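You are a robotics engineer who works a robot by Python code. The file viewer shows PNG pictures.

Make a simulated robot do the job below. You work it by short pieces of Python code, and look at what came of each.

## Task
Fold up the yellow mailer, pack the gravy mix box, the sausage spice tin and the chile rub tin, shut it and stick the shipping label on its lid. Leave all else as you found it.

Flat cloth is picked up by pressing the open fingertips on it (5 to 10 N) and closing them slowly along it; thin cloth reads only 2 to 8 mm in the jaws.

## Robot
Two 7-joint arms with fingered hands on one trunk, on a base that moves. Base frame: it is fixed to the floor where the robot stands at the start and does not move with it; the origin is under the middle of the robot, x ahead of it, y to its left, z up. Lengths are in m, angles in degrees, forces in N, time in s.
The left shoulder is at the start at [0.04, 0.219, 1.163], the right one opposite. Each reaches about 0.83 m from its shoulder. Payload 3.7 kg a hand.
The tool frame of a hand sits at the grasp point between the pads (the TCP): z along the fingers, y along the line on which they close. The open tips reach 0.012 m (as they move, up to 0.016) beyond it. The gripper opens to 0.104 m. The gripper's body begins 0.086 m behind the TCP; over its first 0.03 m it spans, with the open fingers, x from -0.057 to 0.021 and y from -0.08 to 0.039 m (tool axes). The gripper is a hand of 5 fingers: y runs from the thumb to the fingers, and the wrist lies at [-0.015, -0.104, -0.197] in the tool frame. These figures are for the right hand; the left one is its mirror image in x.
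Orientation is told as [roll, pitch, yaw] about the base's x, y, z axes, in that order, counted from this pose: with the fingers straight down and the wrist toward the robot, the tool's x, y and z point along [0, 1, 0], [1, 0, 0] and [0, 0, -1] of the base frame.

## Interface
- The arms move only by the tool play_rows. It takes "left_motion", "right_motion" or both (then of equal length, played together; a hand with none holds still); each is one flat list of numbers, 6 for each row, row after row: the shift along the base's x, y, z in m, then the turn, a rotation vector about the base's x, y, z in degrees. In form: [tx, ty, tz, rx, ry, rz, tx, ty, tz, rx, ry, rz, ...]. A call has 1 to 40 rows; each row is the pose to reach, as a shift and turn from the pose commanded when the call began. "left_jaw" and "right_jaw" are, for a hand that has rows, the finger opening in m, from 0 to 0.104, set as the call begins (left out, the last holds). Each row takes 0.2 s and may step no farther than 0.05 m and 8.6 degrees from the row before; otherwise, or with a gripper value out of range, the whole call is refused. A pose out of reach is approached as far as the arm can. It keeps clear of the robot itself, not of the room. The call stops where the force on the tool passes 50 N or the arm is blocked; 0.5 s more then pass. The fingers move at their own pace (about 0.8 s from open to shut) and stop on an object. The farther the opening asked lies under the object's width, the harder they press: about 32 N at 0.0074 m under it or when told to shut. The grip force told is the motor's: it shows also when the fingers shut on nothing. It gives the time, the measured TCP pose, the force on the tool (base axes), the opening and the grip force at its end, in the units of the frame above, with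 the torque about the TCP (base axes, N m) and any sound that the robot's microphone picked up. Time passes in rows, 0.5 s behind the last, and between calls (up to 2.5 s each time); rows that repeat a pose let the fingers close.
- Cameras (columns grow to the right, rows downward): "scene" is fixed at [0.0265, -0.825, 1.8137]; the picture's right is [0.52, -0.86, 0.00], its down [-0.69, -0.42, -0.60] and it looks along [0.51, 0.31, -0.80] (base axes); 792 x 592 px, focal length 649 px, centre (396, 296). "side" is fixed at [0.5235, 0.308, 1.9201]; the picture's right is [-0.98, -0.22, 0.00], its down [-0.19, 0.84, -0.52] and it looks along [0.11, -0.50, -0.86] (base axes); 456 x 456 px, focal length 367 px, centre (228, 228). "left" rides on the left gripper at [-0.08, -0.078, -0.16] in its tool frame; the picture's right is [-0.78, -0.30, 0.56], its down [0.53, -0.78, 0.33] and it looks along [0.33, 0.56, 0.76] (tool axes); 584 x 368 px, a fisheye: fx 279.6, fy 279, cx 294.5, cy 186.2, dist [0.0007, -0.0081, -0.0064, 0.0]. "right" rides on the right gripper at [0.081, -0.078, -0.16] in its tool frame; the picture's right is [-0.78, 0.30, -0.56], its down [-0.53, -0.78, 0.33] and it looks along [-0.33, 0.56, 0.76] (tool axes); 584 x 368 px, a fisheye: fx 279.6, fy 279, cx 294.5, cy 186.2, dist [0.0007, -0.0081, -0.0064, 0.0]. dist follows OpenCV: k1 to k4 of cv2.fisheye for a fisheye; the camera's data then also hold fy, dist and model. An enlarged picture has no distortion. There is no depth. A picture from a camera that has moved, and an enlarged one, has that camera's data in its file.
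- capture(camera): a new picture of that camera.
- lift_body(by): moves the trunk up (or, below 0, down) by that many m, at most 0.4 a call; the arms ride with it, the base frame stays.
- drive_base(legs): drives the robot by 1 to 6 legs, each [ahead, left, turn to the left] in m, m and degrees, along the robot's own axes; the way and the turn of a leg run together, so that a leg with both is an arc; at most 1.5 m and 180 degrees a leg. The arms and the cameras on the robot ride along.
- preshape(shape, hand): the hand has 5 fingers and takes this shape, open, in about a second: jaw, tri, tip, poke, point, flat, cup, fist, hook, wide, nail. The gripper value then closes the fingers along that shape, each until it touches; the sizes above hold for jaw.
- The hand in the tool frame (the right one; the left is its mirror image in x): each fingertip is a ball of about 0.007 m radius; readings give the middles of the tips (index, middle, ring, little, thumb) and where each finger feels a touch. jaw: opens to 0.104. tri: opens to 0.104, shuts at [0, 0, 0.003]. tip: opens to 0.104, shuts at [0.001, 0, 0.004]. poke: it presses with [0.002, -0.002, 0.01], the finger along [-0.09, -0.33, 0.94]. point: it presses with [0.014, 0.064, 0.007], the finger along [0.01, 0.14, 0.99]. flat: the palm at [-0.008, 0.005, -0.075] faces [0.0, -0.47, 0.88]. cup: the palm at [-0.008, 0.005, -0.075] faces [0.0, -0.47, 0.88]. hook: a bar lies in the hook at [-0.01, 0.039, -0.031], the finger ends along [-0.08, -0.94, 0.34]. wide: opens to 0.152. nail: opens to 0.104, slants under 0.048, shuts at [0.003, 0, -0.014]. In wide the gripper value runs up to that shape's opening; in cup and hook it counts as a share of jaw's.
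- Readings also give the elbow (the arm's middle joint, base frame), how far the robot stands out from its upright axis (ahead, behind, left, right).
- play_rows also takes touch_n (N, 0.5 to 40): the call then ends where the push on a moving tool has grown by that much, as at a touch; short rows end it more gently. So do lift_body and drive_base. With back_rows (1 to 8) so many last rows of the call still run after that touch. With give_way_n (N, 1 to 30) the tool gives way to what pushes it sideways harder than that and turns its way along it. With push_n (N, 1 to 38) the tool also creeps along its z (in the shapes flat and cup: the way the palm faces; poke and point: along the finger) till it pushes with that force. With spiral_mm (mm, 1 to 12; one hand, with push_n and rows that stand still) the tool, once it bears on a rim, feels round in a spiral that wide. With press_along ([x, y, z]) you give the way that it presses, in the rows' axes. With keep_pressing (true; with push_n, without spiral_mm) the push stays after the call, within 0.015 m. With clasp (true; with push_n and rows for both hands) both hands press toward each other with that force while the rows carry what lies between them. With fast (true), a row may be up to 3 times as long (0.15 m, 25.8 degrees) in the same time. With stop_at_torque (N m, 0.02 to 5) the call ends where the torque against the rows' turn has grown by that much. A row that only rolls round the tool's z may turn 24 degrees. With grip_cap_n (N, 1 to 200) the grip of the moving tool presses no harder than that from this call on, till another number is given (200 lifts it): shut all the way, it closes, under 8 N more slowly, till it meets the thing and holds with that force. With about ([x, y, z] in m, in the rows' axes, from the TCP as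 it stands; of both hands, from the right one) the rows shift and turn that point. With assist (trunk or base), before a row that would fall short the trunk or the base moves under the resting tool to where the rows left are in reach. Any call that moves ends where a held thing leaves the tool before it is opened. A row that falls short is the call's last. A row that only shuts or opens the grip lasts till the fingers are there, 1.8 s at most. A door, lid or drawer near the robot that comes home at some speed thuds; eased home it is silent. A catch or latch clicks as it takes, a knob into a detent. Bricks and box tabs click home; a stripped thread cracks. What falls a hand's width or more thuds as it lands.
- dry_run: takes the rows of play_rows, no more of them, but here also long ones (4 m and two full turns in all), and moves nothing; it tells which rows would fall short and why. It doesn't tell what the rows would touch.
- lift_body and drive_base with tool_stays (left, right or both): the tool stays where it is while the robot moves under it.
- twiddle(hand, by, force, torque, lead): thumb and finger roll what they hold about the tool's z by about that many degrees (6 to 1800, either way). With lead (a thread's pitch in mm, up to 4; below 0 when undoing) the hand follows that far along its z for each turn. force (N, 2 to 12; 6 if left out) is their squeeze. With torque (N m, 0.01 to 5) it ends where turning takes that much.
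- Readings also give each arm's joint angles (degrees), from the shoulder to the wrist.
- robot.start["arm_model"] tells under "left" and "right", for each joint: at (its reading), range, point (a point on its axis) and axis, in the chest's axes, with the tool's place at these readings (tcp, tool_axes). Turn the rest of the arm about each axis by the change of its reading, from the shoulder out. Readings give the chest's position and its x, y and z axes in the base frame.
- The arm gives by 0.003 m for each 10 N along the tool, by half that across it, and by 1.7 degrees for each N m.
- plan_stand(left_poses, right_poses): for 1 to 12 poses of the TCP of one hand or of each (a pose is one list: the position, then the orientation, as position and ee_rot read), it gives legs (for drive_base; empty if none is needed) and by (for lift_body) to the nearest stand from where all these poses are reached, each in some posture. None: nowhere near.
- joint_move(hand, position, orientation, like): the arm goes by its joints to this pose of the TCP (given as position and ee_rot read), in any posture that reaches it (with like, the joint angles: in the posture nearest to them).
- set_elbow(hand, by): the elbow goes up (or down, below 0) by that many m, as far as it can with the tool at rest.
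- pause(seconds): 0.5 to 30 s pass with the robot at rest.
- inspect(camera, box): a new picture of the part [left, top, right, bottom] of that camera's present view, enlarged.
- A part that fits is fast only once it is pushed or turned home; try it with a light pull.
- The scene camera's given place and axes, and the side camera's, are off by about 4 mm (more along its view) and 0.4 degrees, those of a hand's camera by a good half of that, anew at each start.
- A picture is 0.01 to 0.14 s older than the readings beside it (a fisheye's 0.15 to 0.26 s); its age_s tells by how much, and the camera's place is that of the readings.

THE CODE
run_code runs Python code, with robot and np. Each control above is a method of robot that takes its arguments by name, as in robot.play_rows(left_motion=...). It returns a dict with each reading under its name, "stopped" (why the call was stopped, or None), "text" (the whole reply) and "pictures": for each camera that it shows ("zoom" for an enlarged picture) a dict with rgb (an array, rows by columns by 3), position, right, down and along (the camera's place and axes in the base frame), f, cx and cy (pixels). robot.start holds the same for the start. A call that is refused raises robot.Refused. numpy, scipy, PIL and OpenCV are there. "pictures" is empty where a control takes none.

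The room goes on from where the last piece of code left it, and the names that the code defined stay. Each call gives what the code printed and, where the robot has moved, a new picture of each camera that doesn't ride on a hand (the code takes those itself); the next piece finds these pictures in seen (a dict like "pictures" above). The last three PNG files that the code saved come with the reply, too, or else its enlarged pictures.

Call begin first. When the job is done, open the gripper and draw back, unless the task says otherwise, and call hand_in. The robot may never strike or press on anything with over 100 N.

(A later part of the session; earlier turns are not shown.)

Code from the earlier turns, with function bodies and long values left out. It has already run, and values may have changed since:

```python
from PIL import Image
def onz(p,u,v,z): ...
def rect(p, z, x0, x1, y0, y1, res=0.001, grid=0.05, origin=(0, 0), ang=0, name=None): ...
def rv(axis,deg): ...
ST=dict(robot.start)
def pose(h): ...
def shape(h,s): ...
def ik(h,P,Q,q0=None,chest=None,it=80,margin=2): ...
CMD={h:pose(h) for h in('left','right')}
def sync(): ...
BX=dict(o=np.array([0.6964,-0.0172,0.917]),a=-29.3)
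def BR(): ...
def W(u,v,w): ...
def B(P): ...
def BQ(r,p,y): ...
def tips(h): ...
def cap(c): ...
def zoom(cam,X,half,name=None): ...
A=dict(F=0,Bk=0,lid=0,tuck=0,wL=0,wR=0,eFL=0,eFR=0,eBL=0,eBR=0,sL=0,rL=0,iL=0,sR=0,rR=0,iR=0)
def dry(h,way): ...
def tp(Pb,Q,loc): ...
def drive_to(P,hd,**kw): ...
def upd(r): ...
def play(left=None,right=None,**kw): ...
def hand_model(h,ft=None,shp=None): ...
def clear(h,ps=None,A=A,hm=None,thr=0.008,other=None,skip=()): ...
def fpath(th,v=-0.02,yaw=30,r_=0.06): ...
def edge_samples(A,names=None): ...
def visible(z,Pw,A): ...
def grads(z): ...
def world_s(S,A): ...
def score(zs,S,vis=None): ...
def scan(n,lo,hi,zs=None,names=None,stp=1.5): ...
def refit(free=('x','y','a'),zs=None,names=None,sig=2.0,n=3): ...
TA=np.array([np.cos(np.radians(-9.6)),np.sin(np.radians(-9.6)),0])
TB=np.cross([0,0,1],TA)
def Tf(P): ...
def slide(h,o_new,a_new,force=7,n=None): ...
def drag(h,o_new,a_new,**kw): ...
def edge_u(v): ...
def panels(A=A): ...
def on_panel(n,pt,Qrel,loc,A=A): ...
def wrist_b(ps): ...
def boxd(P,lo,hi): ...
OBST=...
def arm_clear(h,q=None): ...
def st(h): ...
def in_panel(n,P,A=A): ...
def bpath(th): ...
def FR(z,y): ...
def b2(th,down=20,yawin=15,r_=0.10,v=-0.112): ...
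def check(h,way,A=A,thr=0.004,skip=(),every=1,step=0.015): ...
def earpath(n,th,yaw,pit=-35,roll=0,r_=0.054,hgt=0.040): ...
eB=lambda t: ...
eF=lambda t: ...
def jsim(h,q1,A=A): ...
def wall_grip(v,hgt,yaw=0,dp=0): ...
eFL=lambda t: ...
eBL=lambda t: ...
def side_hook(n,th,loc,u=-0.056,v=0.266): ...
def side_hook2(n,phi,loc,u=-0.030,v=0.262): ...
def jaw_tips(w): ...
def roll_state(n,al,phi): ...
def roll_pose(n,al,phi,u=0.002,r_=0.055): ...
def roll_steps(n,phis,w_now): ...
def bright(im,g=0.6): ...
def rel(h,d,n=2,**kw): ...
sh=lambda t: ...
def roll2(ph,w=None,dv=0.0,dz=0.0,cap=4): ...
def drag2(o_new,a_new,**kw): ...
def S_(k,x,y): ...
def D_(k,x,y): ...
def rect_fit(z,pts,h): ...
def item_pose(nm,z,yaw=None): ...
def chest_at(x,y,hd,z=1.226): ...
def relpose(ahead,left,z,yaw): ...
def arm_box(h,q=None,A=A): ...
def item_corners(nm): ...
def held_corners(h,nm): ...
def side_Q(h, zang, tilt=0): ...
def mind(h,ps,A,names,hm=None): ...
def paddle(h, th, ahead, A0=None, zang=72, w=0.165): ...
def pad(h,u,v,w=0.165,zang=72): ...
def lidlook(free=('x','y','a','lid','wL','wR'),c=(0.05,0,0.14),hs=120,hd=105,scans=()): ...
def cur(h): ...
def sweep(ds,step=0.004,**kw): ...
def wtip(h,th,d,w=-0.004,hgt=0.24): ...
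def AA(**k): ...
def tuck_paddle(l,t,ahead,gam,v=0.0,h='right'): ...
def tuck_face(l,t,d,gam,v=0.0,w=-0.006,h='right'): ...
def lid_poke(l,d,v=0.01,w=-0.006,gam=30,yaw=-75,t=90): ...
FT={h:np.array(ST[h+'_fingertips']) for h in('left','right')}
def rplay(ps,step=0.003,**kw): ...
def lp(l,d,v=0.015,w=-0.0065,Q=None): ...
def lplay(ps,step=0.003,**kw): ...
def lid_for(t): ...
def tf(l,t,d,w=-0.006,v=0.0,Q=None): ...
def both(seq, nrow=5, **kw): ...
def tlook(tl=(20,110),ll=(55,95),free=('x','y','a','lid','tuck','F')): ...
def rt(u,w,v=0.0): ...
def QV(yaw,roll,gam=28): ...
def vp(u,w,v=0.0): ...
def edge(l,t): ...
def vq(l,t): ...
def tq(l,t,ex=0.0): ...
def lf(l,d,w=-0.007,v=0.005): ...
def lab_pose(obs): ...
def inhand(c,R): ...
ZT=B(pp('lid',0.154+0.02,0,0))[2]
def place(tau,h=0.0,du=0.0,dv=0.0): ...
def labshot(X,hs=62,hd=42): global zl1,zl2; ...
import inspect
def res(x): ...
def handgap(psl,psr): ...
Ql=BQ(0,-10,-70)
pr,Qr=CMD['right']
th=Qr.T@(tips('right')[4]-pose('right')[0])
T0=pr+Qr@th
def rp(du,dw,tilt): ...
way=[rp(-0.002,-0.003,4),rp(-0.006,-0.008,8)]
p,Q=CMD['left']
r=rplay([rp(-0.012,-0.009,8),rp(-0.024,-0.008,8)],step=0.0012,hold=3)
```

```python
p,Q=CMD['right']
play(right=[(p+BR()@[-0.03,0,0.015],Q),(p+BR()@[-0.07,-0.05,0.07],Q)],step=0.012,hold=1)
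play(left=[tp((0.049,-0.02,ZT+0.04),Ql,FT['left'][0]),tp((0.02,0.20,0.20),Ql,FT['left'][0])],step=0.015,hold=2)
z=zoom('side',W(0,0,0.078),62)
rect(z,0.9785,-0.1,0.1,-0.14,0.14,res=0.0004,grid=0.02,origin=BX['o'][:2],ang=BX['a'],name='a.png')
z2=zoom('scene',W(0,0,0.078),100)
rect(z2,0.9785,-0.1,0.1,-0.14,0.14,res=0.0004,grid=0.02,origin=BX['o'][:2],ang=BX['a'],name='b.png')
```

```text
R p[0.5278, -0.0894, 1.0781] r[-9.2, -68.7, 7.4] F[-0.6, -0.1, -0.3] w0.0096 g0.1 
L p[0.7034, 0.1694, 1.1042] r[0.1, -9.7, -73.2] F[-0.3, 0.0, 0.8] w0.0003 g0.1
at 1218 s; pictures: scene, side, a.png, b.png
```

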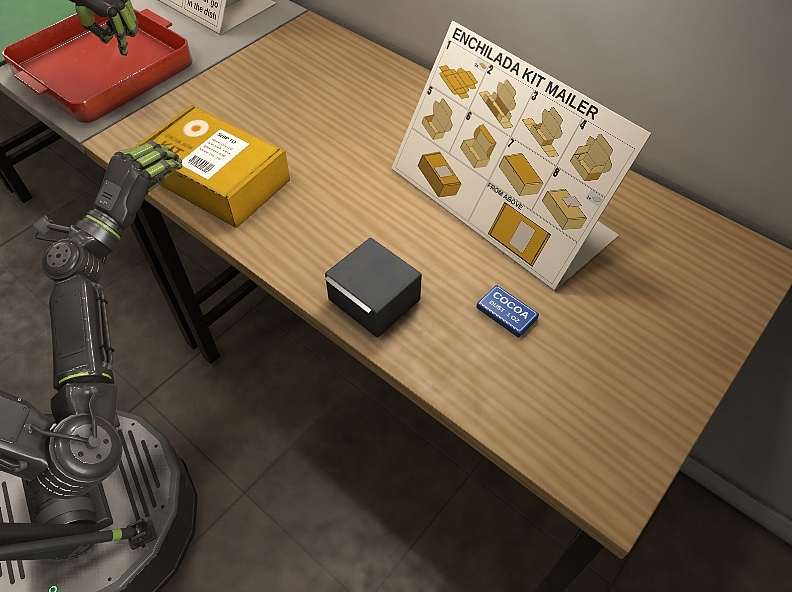

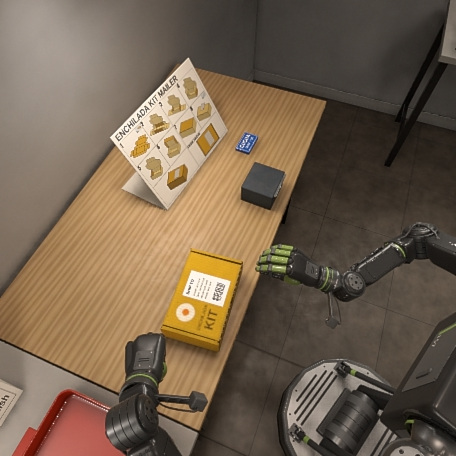

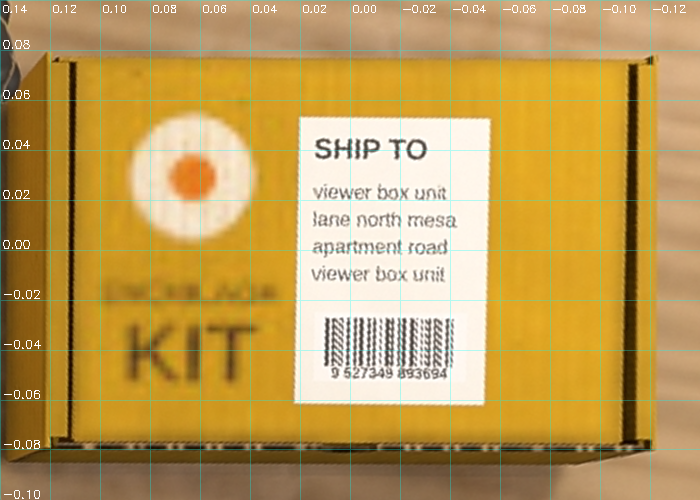

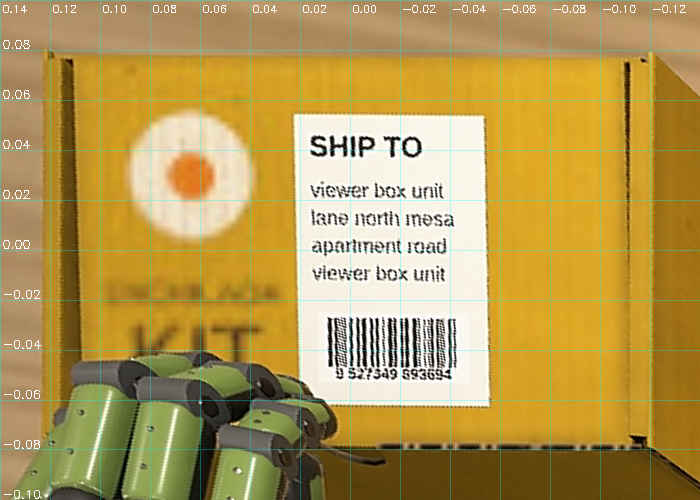

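```python
LC=np.array([-0.004,-0.0165])
def lid_w(u): return 0.078+u*0.0125
def press(u,v,n=6,hold=8,hover=0.012,first=False):
    ps=tp((u,v,lid_w(u)+0.008+hover),Ql,FT['left'][0])
    way=[tp((u,v+0.06,0.15),Ql,FT['left'][0]),ps] if first else [ps]
    if first: check('left',way)
    play(left=way,step=0.012,hold=1)
    r=lplay([tp((u,v,lid_w(u)+0.002),Ql,FT['left'][0])],step=0.0015,touch_n=2.0)
    w0=B(tips('left')[0])
    r=robot.play_rows(left_motion=[0.0]*6*hold,push_n=n,press_along=[0,0,-1]); upd(r); sync()
    print('  press',(u,v),'touch at',w0.round(4),'-> ',B(tips('left')[0]).round(4),'F',r['left_contact_force'],r['stopped'],r.get('sound'))
    return r
r=press(*LC,n=6,first=True)
print(r['text'])
labshot(W(0,-0.02,0.10))
```

```text
obst {'hand-dish': -16, 'dish': 29} q end [ 51.  33. -36.  89.  63. -68. -11.]
L p[0.6668, -0.0462, 1.0004] r[0.1, -9.7, -73.3] F[0.7, -0.9, 0.0] w0.0003 g0.1 
L p[0.6672, -0.0458, 0.9897] r[0.2, -9.7, -73.2] F[-0.4, -0.2, 1.7] w0.0003 g0.1 touch=[[-0.0046, 0.0043, 0.0118], None, None, None, None]  | stopped in row 11 (left hand): the force on the tool changed by as much as was asked
  press (np.float64(-0.004), np.float64(-0.0165)) touch at [-0.0025 -0.0186  0.0874] ->  [-0.0077 -0.0101  0.0844] F [2.4, -0.4, 5.0] None None
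time_s: 1227.2
left_position: [0.6671, -0.0465, 0.9859]
left_ee_rot: [0.2, -9.8, -73.2]
left_contact_force: [2.4, -0.4, 5.0]
left_mean force: [0.72, -0.71, 4.39]
left_torque: [0.0, 0.05, 0.02]
left_gripper_width: 0.0003
left_finger_force: 0.0
left_shape: poke
left_fingertips: [[-0.0033, -0.0072, 0.0003], [0.0089, -0.0036, -0.0474], [0.0248, -0.0068, -0.0549], [0.0366, -0.0084, -0.0607], [-0.0055, -0.0024, -0.0406]]
left_touch: [[-0.0057, -0.0058, 0.0079], -, -, -, -]
left_joint angles: [49.0, 33.4, -35.6, 88.8, 62.4, -67.0, -12.4]
left_elbow: [0.4954, 0.3242, 1.0634]
right_position: [0.5275, -0.0893, 1.0779]
right_ee_rot: [-9.1, -68.7, 7.4]
right_contact_force: [-0.5, 0.4, 0.2]
right_mean force: [-0.05, 0.1, -0.44]
right_torque: [-0.02, 0.01, 0.01]
right_gripper_width: 0.0096
right_finger_force: 0.0
right_shape: jaw
right_fingertips: [[0.0046, 0.0108, 0.0038], [-0.0113, 0.0104, 0.0039], [-0.0277, 0.0121, 0.0002], [-0.0426, 0.0145, -0.0124], [0.0005, -0.0127, 0.0035]]
right_joint angles: [39.6, 29.1, -71.4, 118.9, 125.7, 47.2, -93.7]
right_elbow: [0.1001, -0.3087, 1.0103]
left joints allow a turn about the tool's z of: [90.0, -130.0]
trunk travel left (down, up): [-0.464, 0.007]
robot x, y, heading: [0.077, 0.1154, -30.1]
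stands out: [0.639, 0.294, 0.463, 0.425]
chest position: [0.0827, 0.1146, 1.2258]
chest axes: [[0.867, -0.4983, -0.0023], [0.4983, 0.867, -0.0003], [0.0021, -0.0009, 1.0]]
at 1227 s; pictures: scene, side, a.png, b.png
```

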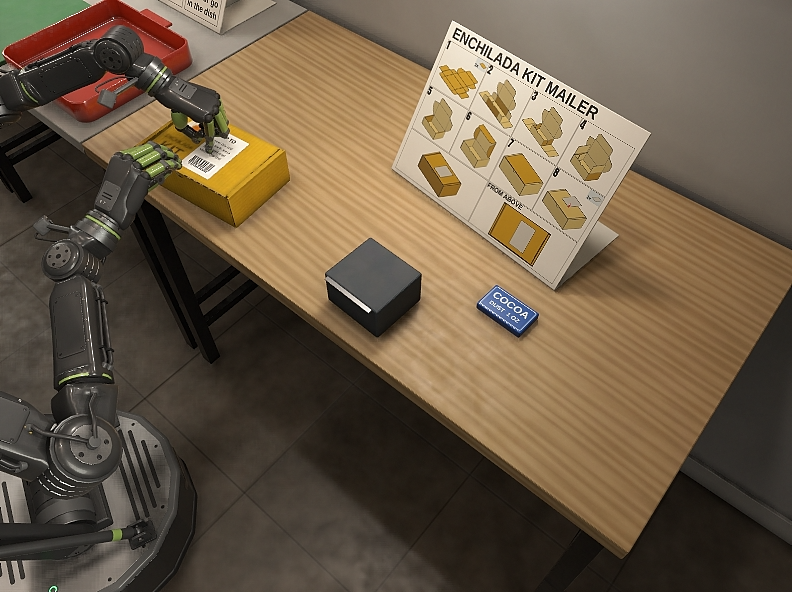

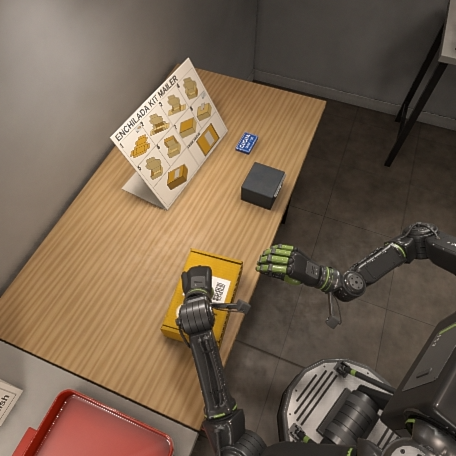

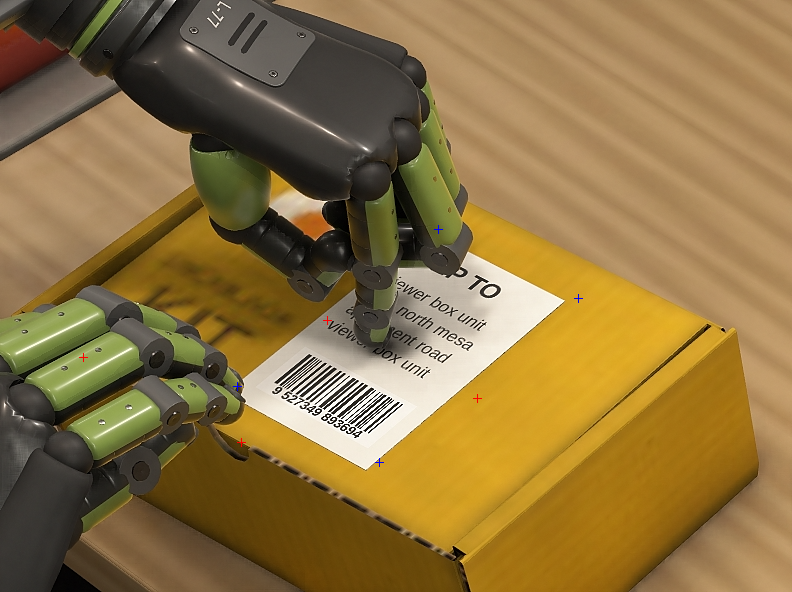

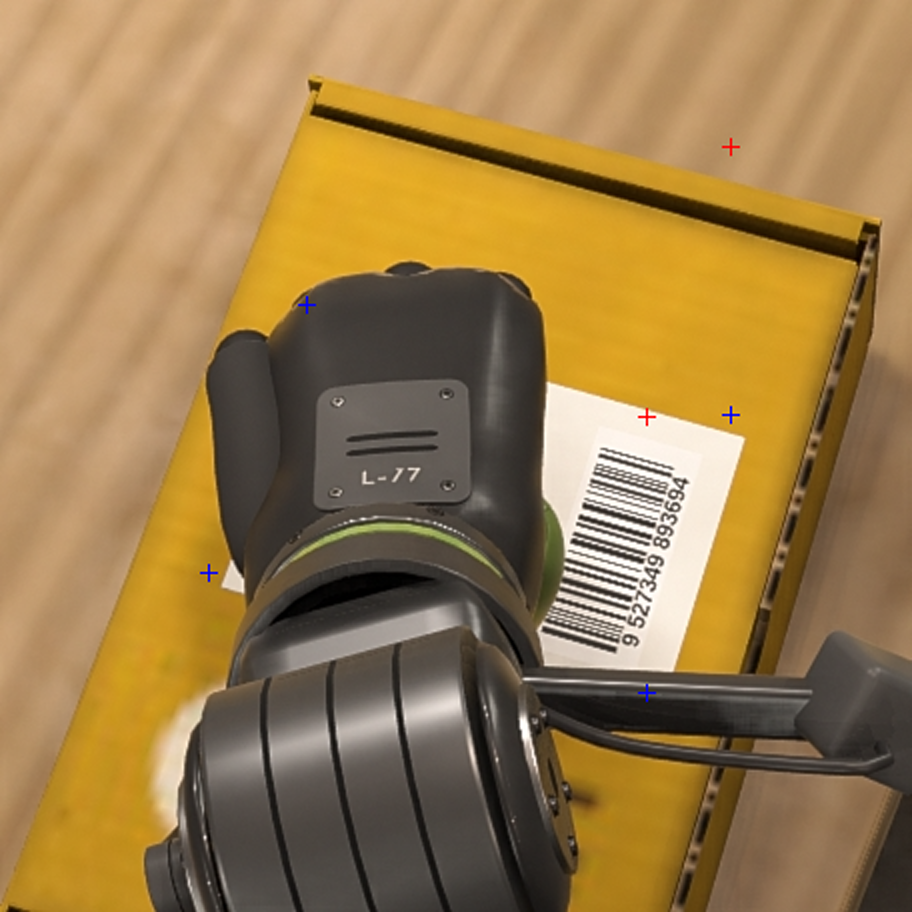

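```python
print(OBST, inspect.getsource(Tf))
Ql=BQ(0,-17,-72)
def up(d=0.014):
    p,Q=CMD['left']; lplay([(p+[0,0,d],Q)],step=0.004)
up()
pts=[(0.041,-0.046),(0.041,0.006),(-0.049,0.006),(-0.049,-0.046)]
for u,v in pts:
    ps=tp((u,v,0.10),Ql,FT['left'][0]); print(ik('left',*ps)[0].round(), round(handgap(ps,pose('right')),3), clear('left',ps,A,hand_model('left'),thr=0.025))
```

```text
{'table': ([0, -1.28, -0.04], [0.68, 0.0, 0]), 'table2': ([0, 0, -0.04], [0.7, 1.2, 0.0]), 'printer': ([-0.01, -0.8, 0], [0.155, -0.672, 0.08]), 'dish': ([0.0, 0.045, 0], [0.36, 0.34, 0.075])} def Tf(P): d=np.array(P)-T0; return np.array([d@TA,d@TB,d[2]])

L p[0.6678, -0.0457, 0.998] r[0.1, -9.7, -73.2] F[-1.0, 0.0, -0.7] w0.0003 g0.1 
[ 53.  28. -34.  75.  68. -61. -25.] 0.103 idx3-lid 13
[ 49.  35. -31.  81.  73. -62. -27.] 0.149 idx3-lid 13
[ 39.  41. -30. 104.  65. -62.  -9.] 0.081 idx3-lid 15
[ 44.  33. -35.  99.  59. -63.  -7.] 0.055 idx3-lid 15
at 1228 s; pictures: scene, side
```

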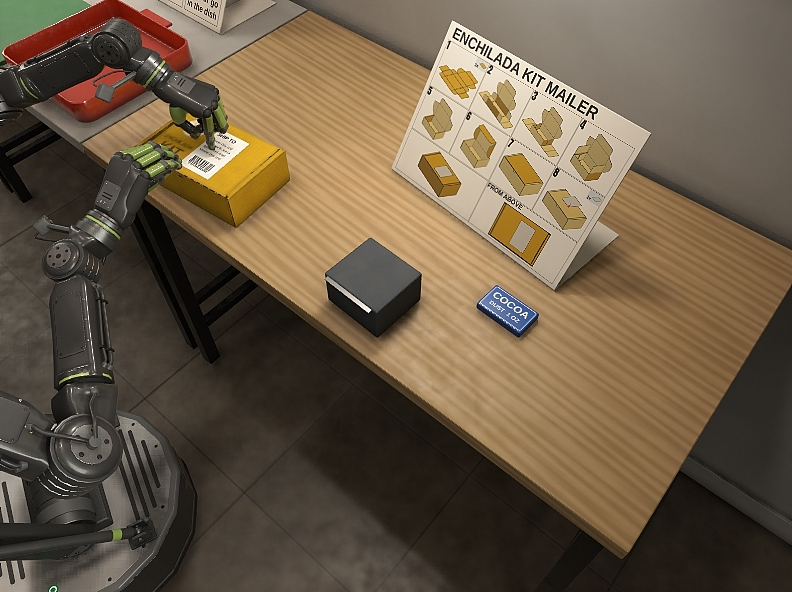

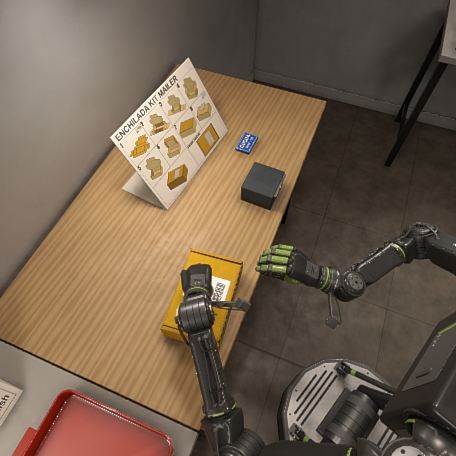

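```python
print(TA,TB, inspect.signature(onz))
sc=cap('scene')
T0=np.array(onz(sc,83,145,0.9)); print(T0, Tf(W(0,0,0)), Tf([0.575,-0.457,0.9]))
for u,v in pts:
    press(u,v,n=7,hold=10); up()
labshot(W(0,-0.02,0.10))
```

```text
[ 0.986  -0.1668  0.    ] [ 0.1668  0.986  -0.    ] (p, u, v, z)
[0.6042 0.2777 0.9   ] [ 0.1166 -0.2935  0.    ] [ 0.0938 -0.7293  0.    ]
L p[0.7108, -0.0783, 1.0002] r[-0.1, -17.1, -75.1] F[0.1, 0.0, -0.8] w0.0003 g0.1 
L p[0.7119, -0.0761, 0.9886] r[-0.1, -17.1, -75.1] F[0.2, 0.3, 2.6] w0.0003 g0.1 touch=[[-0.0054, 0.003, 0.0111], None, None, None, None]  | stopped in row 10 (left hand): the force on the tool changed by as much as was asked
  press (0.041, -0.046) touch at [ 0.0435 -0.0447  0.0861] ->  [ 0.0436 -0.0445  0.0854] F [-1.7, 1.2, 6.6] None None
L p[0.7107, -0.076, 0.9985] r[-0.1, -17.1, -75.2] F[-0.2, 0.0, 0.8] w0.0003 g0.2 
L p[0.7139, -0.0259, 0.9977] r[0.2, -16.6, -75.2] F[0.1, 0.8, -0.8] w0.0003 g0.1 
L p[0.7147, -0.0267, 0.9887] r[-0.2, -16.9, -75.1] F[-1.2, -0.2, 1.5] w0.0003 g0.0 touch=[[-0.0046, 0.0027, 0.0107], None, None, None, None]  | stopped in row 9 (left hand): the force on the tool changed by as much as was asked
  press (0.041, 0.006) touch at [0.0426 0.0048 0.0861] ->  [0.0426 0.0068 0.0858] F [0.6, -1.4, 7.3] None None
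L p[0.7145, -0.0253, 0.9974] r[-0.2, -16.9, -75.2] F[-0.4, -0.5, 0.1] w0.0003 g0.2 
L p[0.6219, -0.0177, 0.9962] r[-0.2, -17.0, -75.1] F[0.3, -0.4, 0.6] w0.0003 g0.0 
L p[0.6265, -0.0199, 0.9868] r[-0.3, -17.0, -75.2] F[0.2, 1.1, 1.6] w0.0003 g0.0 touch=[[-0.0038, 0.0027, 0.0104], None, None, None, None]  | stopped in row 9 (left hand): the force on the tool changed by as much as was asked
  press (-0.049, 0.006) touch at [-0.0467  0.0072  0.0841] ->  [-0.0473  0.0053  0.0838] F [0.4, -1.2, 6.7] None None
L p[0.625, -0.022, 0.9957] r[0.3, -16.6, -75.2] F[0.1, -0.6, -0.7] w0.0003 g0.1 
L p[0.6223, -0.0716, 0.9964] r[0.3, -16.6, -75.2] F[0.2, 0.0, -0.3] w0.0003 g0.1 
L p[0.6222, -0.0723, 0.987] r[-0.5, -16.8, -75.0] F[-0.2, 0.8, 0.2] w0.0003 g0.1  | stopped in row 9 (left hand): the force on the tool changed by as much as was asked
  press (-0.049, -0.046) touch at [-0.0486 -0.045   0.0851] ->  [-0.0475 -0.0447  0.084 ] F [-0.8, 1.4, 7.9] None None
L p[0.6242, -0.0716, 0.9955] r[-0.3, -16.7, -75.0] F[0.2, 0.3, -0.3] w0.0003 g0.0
at 1259 s; pictures: scene, side, a.png, b.png
```

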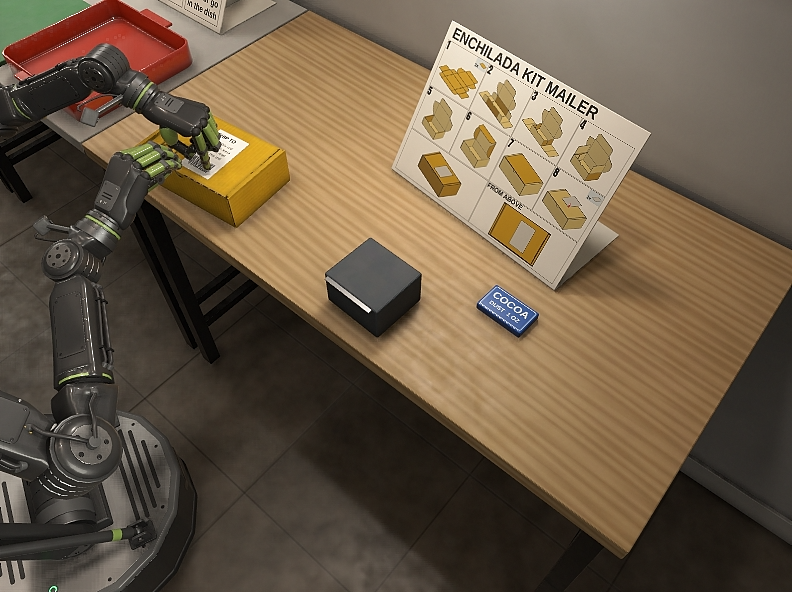

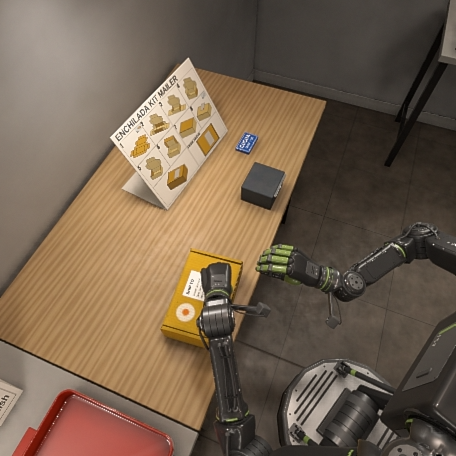

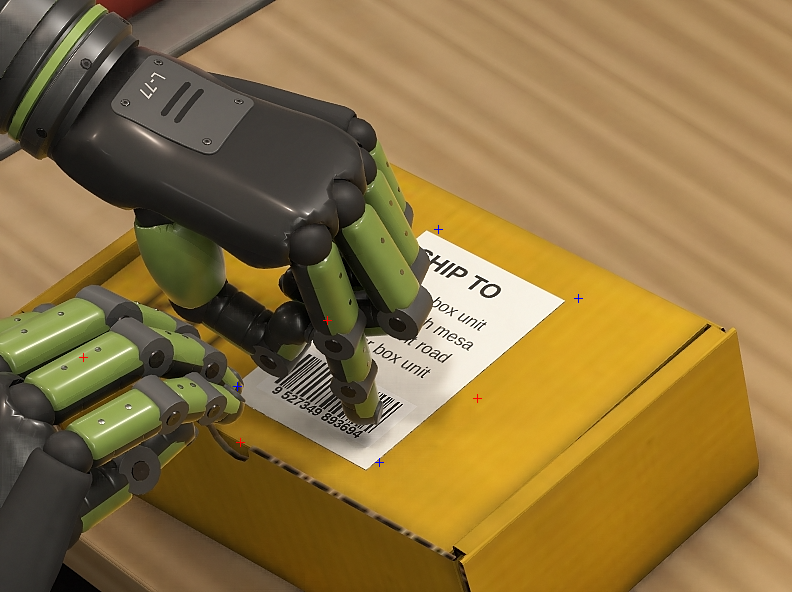

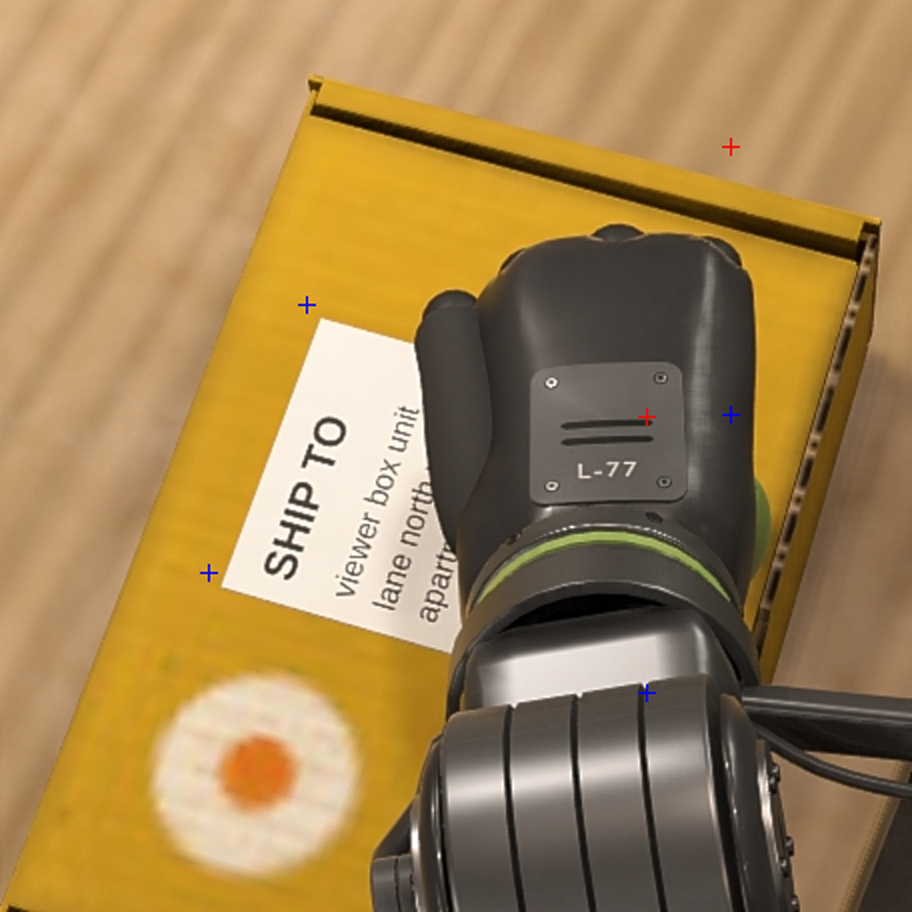

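```python
import io, contextlib
def stroke(u,v0,v1,n=6,rows=14):
    with contextlib.redirect_stdout(io.StringIO()):
        press(u,v0,n=n,hold=4)
    d=BR()@[0,v1-v0,0]; m=[]
    for i in range(1,rows+1): m+=list(d*i/rows)+[0,0,0]
    m+=m[-6:]
    r=robot.play_rows(left_motion=[float(x) for x in m],push_n=n,press_along=[0,0,-1]); upd(r); sync()
    print('stroke',u,B(tips('left')[0]).round(4),r['left_contact_force'],r['stopped'],r.get('sound'))
    with contextlib.redirect_stdout(io.StringIO()): up()
    return r
stroke(-0.049,-0.047,0.012)
stroke(-0.026,-0.047,0.012)
labshot(W(0,-0.02,0.10))
```

```text
stroke -0.049 [-0.0476  0.0104  0.0824] [-1.1, -2.5, 5.3] None None
stroke -0.026 [-0.0253  0.0113  0.0845] [-0.8, -0.3, 5.6] None None
at 1277 s; pictures: scene, side, a.png, b.png
```

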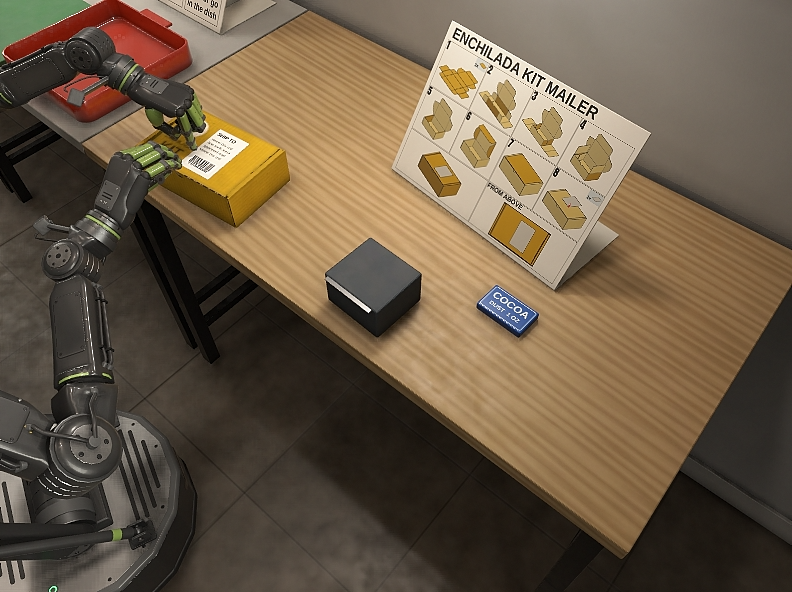

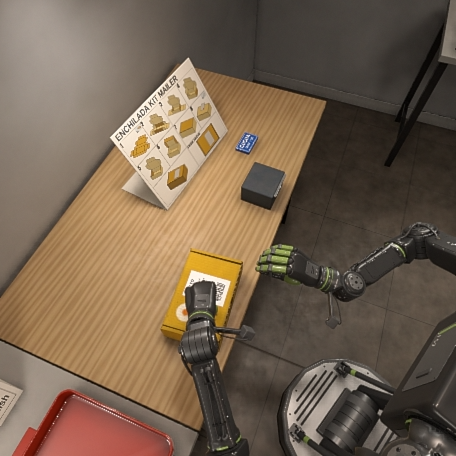

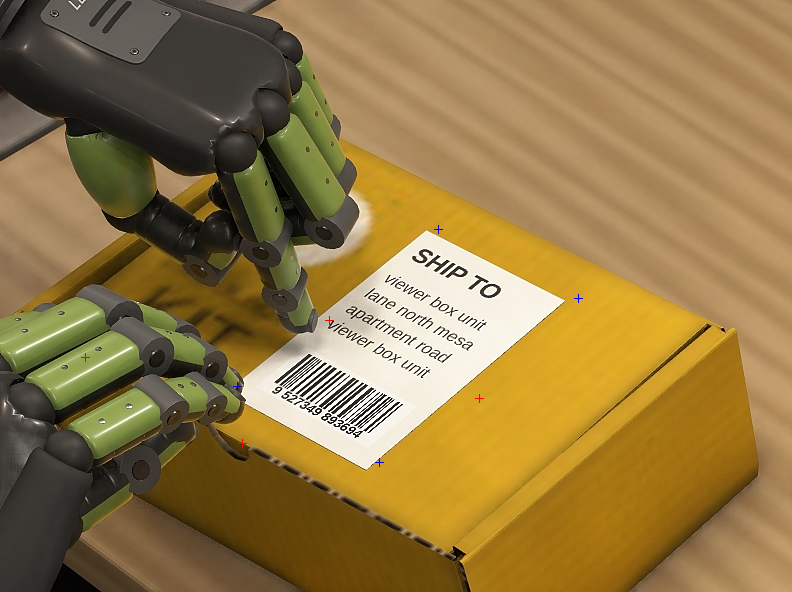

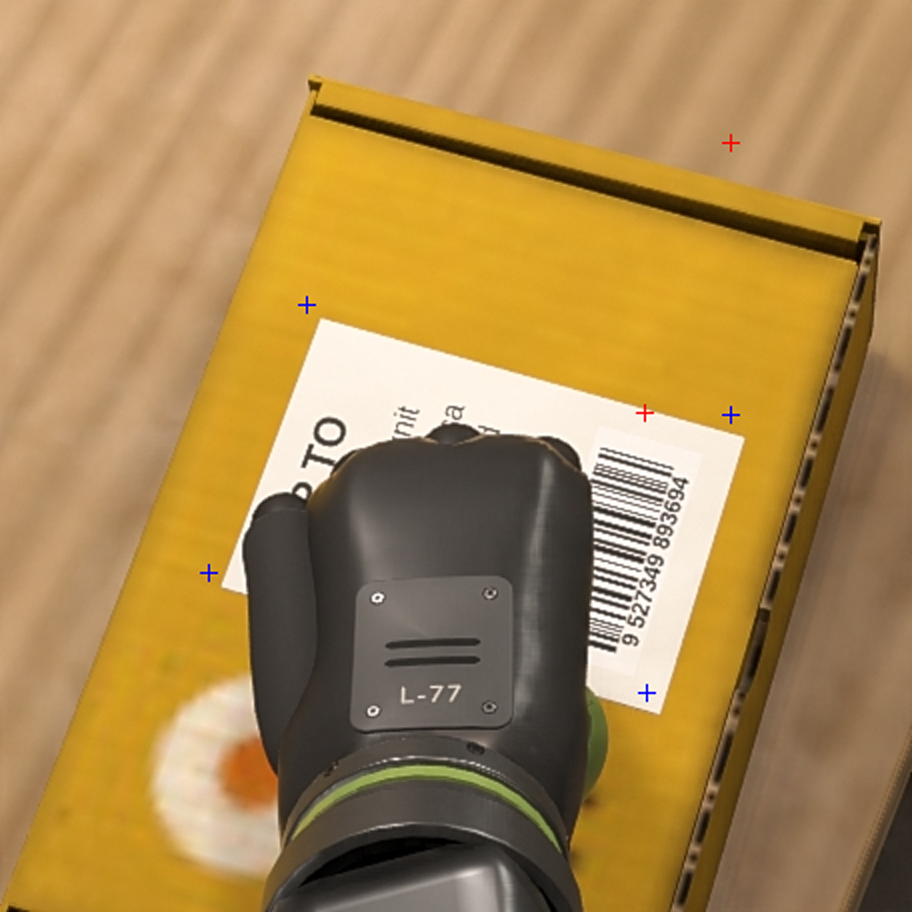

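```python
for u in (-0.004,0.019,0.042): stroke(u,-0.047,0.012)
press(-0.004,-0.018,n=11,hold=14); up()
labshot(W(0,-0.02,0.10))
```

```text
stroke -0.004 [-0.0046  0.0123  0.0847] [-0.3, -1.8, 6.4] None None
stroke 0.019 [0.0199 0.0099 0.0849] [-1.0, -1.9, 4.9] None None
stroke 0.042 [0.042  0.0113 0.085 ] [-0.8, -1.8, 5.2] None None
L p[0.6685, -0.0448, 0.9962] r[0.1, -16.7, -75.2] F[-0.1, 0.1, -0.2] w0.0003 g0.2 
L p[0.6667, -0.045, 0.9881] r[0.0, -16.7, -75.3] F[-0.8, -0.7, 1.5] w0.0003 g0.1 touch=[[-0.0048, 0.0014, 0.0113], None, None, None, None]  | stopped in row 9 (left hand): the force on the tool changed by as much as was asked
  press (-0.004, -0.018) touch at [-0.0043 -0.0156  0.0853] ->  [-0.0041 -0.0159  0.085 ] F [-2.0, 3.4, 12.3] None None
OFF left 0.009 0.7
L p[0.6673, -0.0452, 0.9928] r[0.0, -16.8, -75.2] F[-0.4, -0.5, 0.1] w0.0003 g0.0
at 1316 s; pictures: scene, side, a.png, b.png
```

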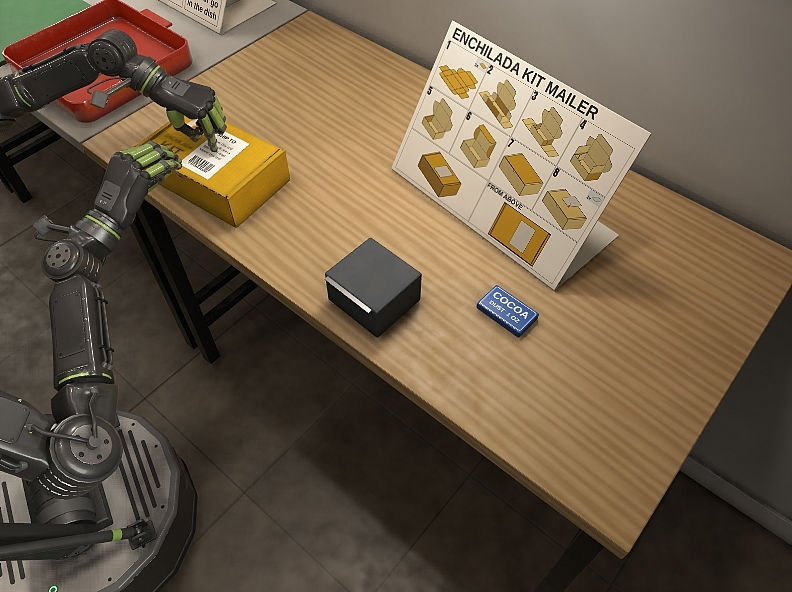

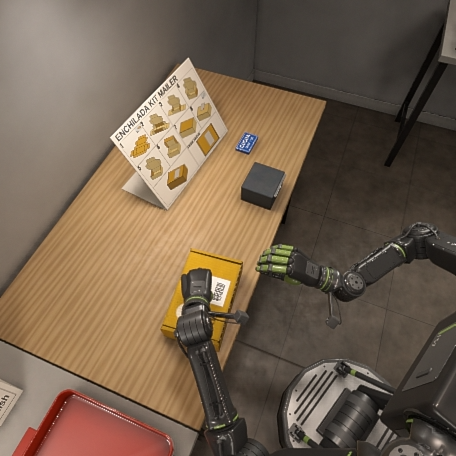

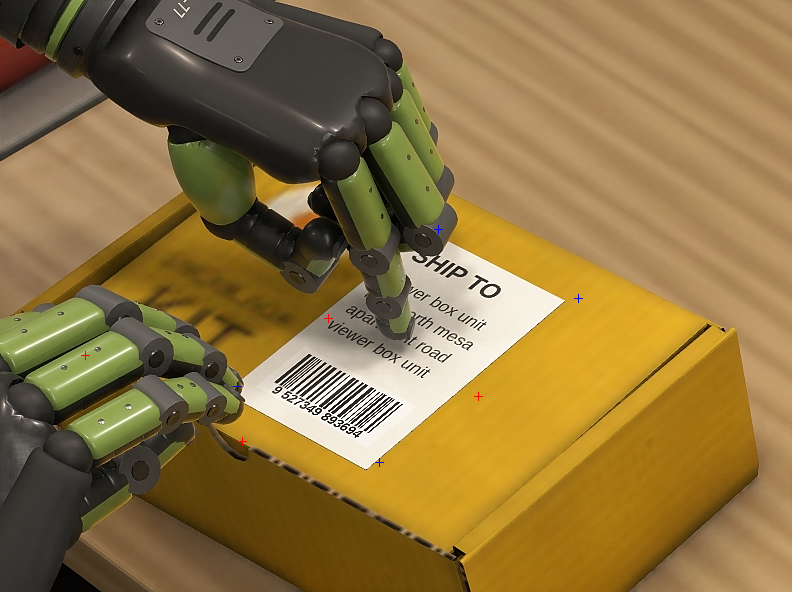

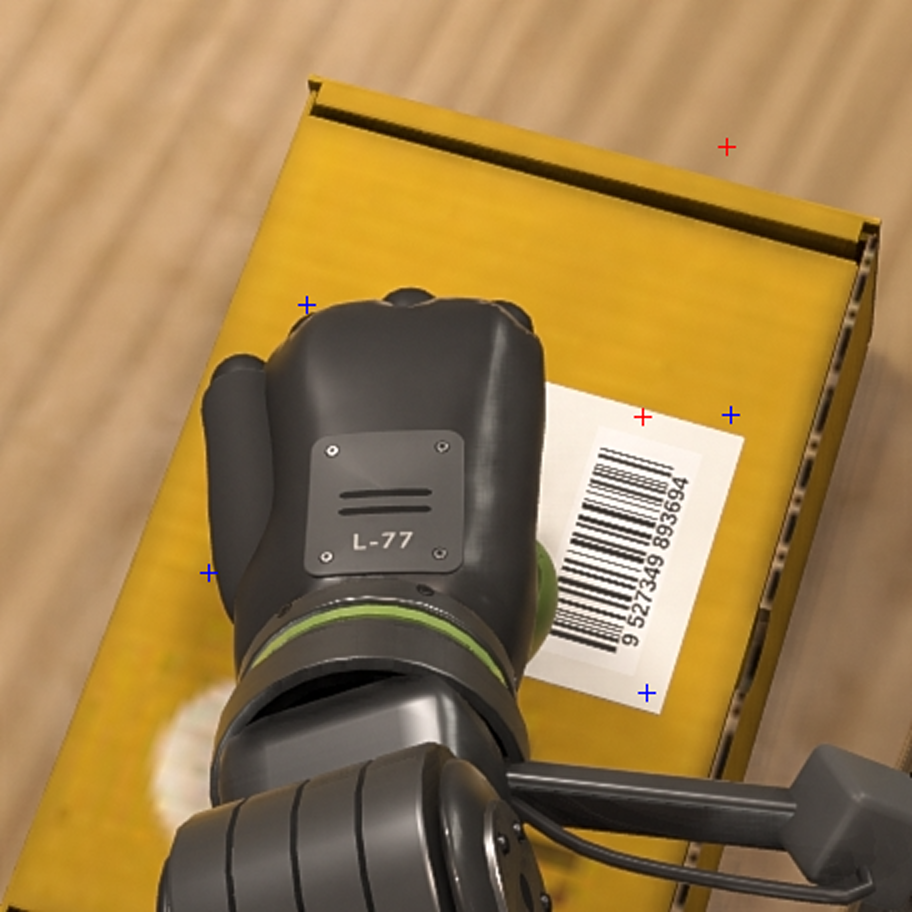

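```python
sync()
for pit in (-30,-36,-42,-48):
    Q_=BQ(0,pit,-72); ps=tp((-0.004,-0.035,0.085),Q_,FT['left'][0]); q,e=ik('left',*ps)
    print(pit,q.round(),round(e,4),clear('left',ps,A,hand_model('left'),thr=0.03),arm_clear('left',q))
```

```text
-30 [ 37.  33. -27.  92.  70. -48. -26.] 0.0003 idx3-lid 0, th2-lid 10, th3-lid 12 {}
-36 [ 33.  33. -25.  92.  76. -42. -33.] 0.0001 idx3-lid 1, th2-lid 7, th3-lid 8 {}
-42 [ 29.  32. -23.  91.  83. -37. -42.] 0.0 idx3-lid 1, th2-lid 3, th3-lid 5 {}
-48 [ 26.  31. -20.  90.  94. -33. -54.] 0.0001 th2-lid 0, idx3-lid 1, th3-lid 1, flange-wL 22, flange-eFL 24, flange-sL 18, flange-rL 17, flange-iL 18 {}
at 1316 s; pictures: none, as the robot has not moved
```

```python
Ql=BQ(0,-36,-72)
play(left=[tp((-0.004,-0.03,0.105),BQ(0,-17,-72),FT['left'][0]),tp((-0.004,-0.04,0.105),Ql,FT['left'][0])],step=0.006,hold=1)
play(left=[tp((-0.004,-0.04,0.094),Ql,FT['left'][0])],step=0.004,hold=2)
r=lplay([tp((-0.004,-0.04,0.080),Ql,FT['left'][0])],step=0.001,touch_n=2.0)
r=robot.play_rows(left_motion=[0.0]*30,push_n=3,press_along=[0,0,-1]); upd(r); sync(); print(r['left_contact_force'],r.get('left_touch'))
for k in range(3):
    d=BR()@[0,0.010,0]; m=[]
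    for i in range(1,6): m+=list(d*i/5)+[0,0,0]
    m+=m[-6:]*3
    r=robot.play_rows(left_motion=[float(x) for x in m],push_n=3,press_along=[0,0,-1]); upd(r); sync()
    print(B(tips('left')[0]).round(4),r['left_contact_force'],r.get('left_mean force'),r.get('left_touch'),r['stopped'])
up(0.02)
labshot(W(0,-0.02,0.10))
```

```text
L p[0.666, -0.0699, 1.0081] r[-0.2, -36.1, -75.2] F[0.2, -0.1, 0.4] w0.0003 g0.1 
L p[0.6676, -0.0671, 0.9964] r[-0.2, -36.1, -75.2] F[0.1, 0.3, -0.1] w0.0003 g0.0 
L p[0.6672, -0.067, 0.9852] r[-0.2, -36.1, -75.2] F[0.9, 0.1, 1.6] w0.0003 g0.0 touch=[[-0.0025, 0.0005, 0.0084], None, None, None, None]  | stopped in row 13 (left hand): the force on the tool changed by as much as was asked
[0.6, -1.5, 3.1] [[-0.0016, -0.0032, 0.0071], None, None, None, None]
[-0.0022 -0.0294  0.0846] [-1.7, -0.4, 2.2] [-0.16, -0.48, 2.7] [[-0.0024, -0.0011, 0.0086], None, None, None, None] None
[-0.0021 -0.0198  0.083 ] [-1.2, -0.5, 1.5] [-0.41, -0.85, 3.22] [[-0.0018, -0.0014, 0.0079], None, None, None, None] None
[-0.0028 -0.0104  0.084 ] [-0.8, -0.9, 2.3] [-0.14, -1.02, 2.4] [[-0.0017, -0.0016, 0.0067], None, None, None, None] None
L p[0.6696, -0.0369, 1.0037] r[-0.3, -36.0, -75.3] F[0.1, -0.7, 0.0] w0.0003 g0.0
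at 1332 s; pictures: scene, side, a.png, b.png
```

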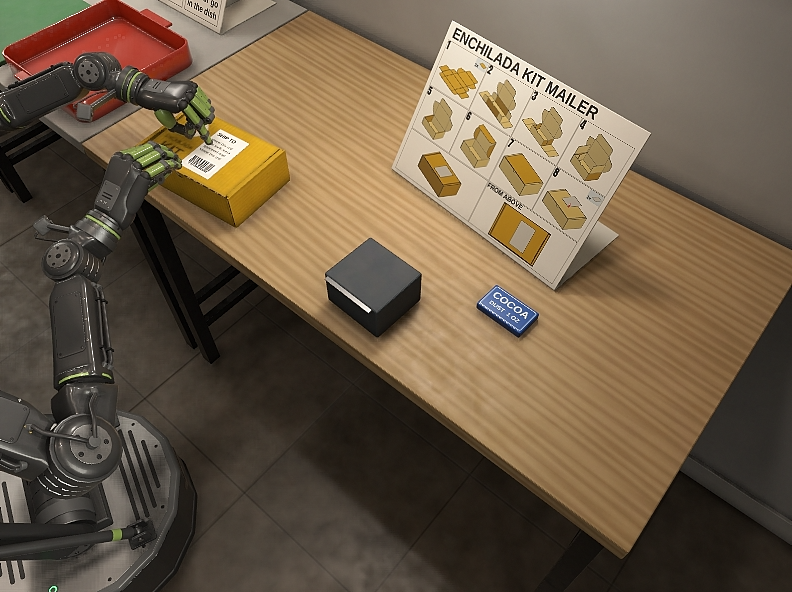

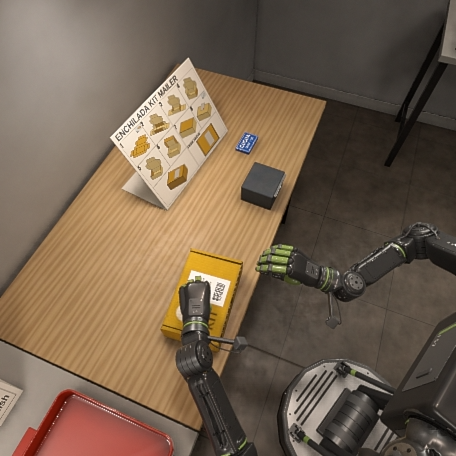

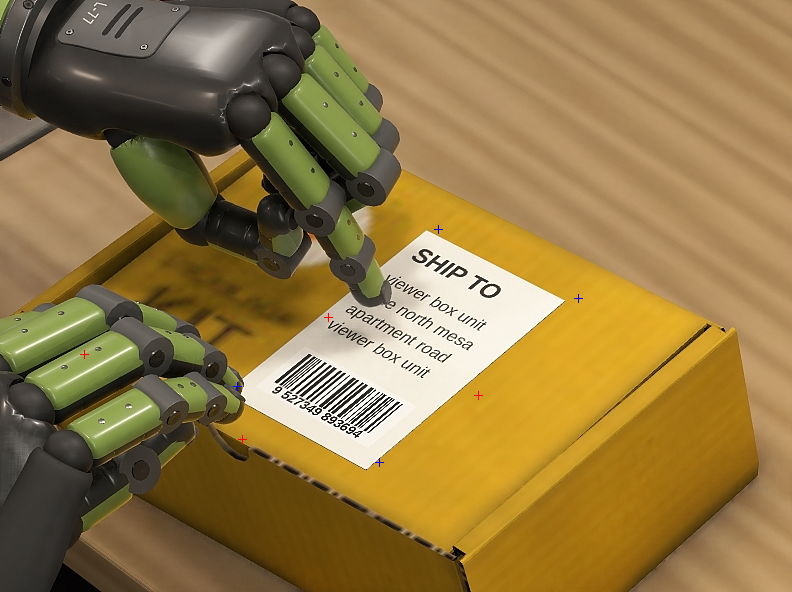

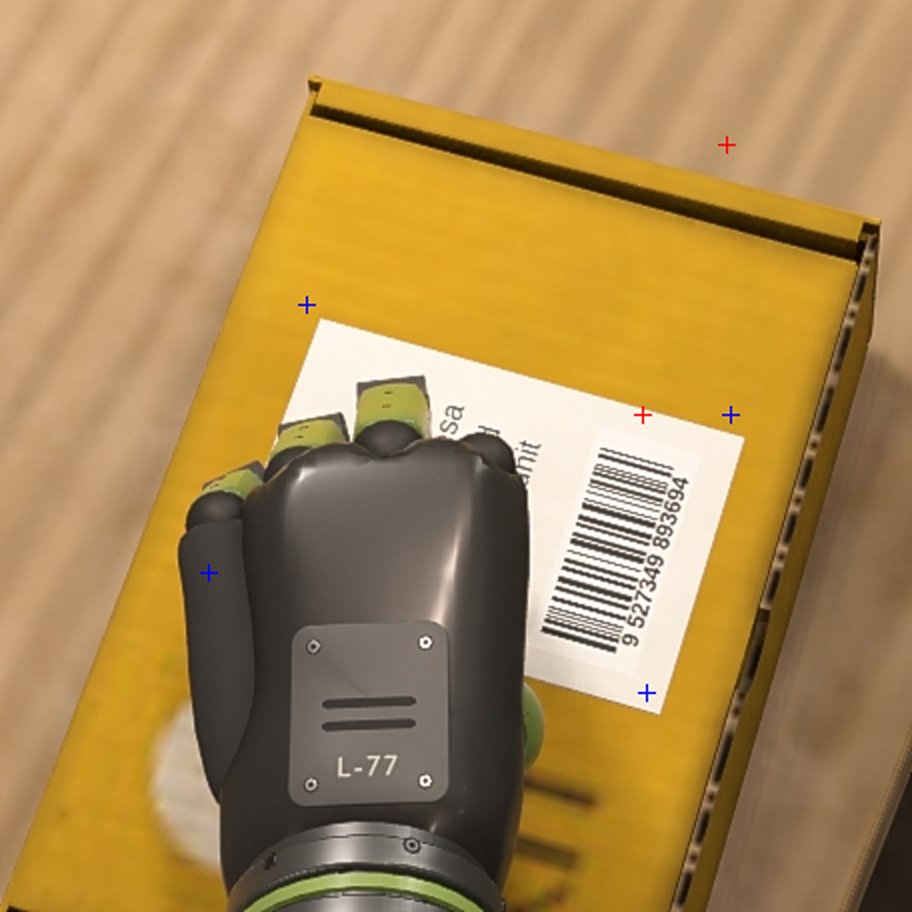

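```python
sync()
Qe=BQ(0,-20,-60)
wl=[tp((-0.004,-0.01,0.16),BQ(0,-25,-72),FT['left'][0]),tp((-0.08,0.14,0.25),Qe,FT['left'][0])]
check('left',wl)
play(left=wl,step=0.015,hold=1)
p,Q=CMD['right']
wr=[(p+np.array([-0.03,-0.13,0.07]),rv(BR()@[0,1,0],15)@Q)]
check('right',wr); dry('right',wr)
```

```text
obst {} q end [ 36.  65.  -7. 124.  80. -71.   9.]
L p[0.5999, 0.1165, 1.1523] r[0.3, -20.1, -63.1] F[0.1, -1.2, 0.1] w0.0003 g0.0 
  obst {} q end [  92.   57. -103.  127.  162.   43.  -77.]
every row is in reach
right fingertips at the last pose, as now bent (base frame): [[0.507, -0.214, 1.154], [0.507, -0.23, 1.155], [0.504, -0.247, 1.159], [0.496, -0.261, 1.169], [0.493, -0.22, 1.137]]
at 1336 s; pictures: scene, side
```

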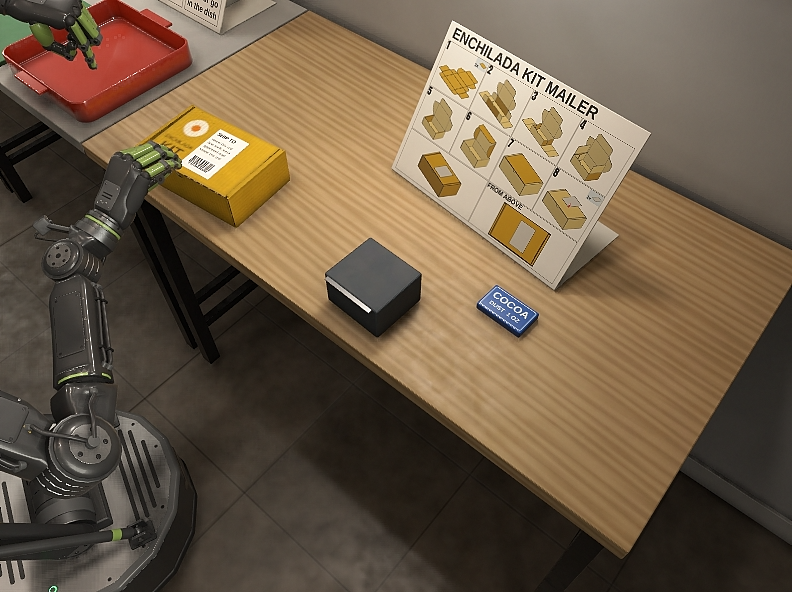

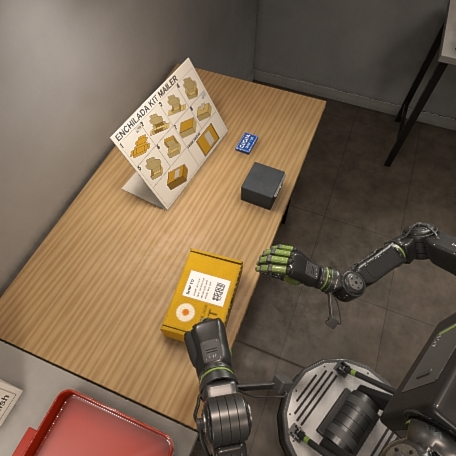

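```python
r=drive_to([0.0,0.02],-30.1)
print(ST['robot x, y, heading'])
sync()
shape('left','jaw')
r=robot.play_rows(left_motion=[0.0]*36,right_motion=[0.0]*36,left_jaw=0.104,right_jaw=0.104,grip_cap_n=200); upd(r); sync()
print({k:r[k] for k in r if k.endswith(('position','width','contact_force','shape'))}, r['stopped'], r.get('sound'))
```

```text
base [0.0015, 0.0202, -30.0] boxframe [-0.6705  0.0141] None [0.006, 0.0211, 1.2271]
[0.0015, 0.0202, -30.0]
{'left_position': [0.525, 0.0227, 1.1521], 'left_contact_force': [0.0, -0.1, 1.2], 'left_gripper_width': 0.0974, 'left_shape': 'jaw', 'right_position': [0.4521, -0.183, 1.0766], 'right_contact_force': [-1.1, 0.9, 0.0], 'right_gripper_width': 0.0977, 'right_shape': 'jaw', 'chest position': [0.0064, 0.0223, 1.2271]} None None
at 1346 s; pictures: scene, side
```

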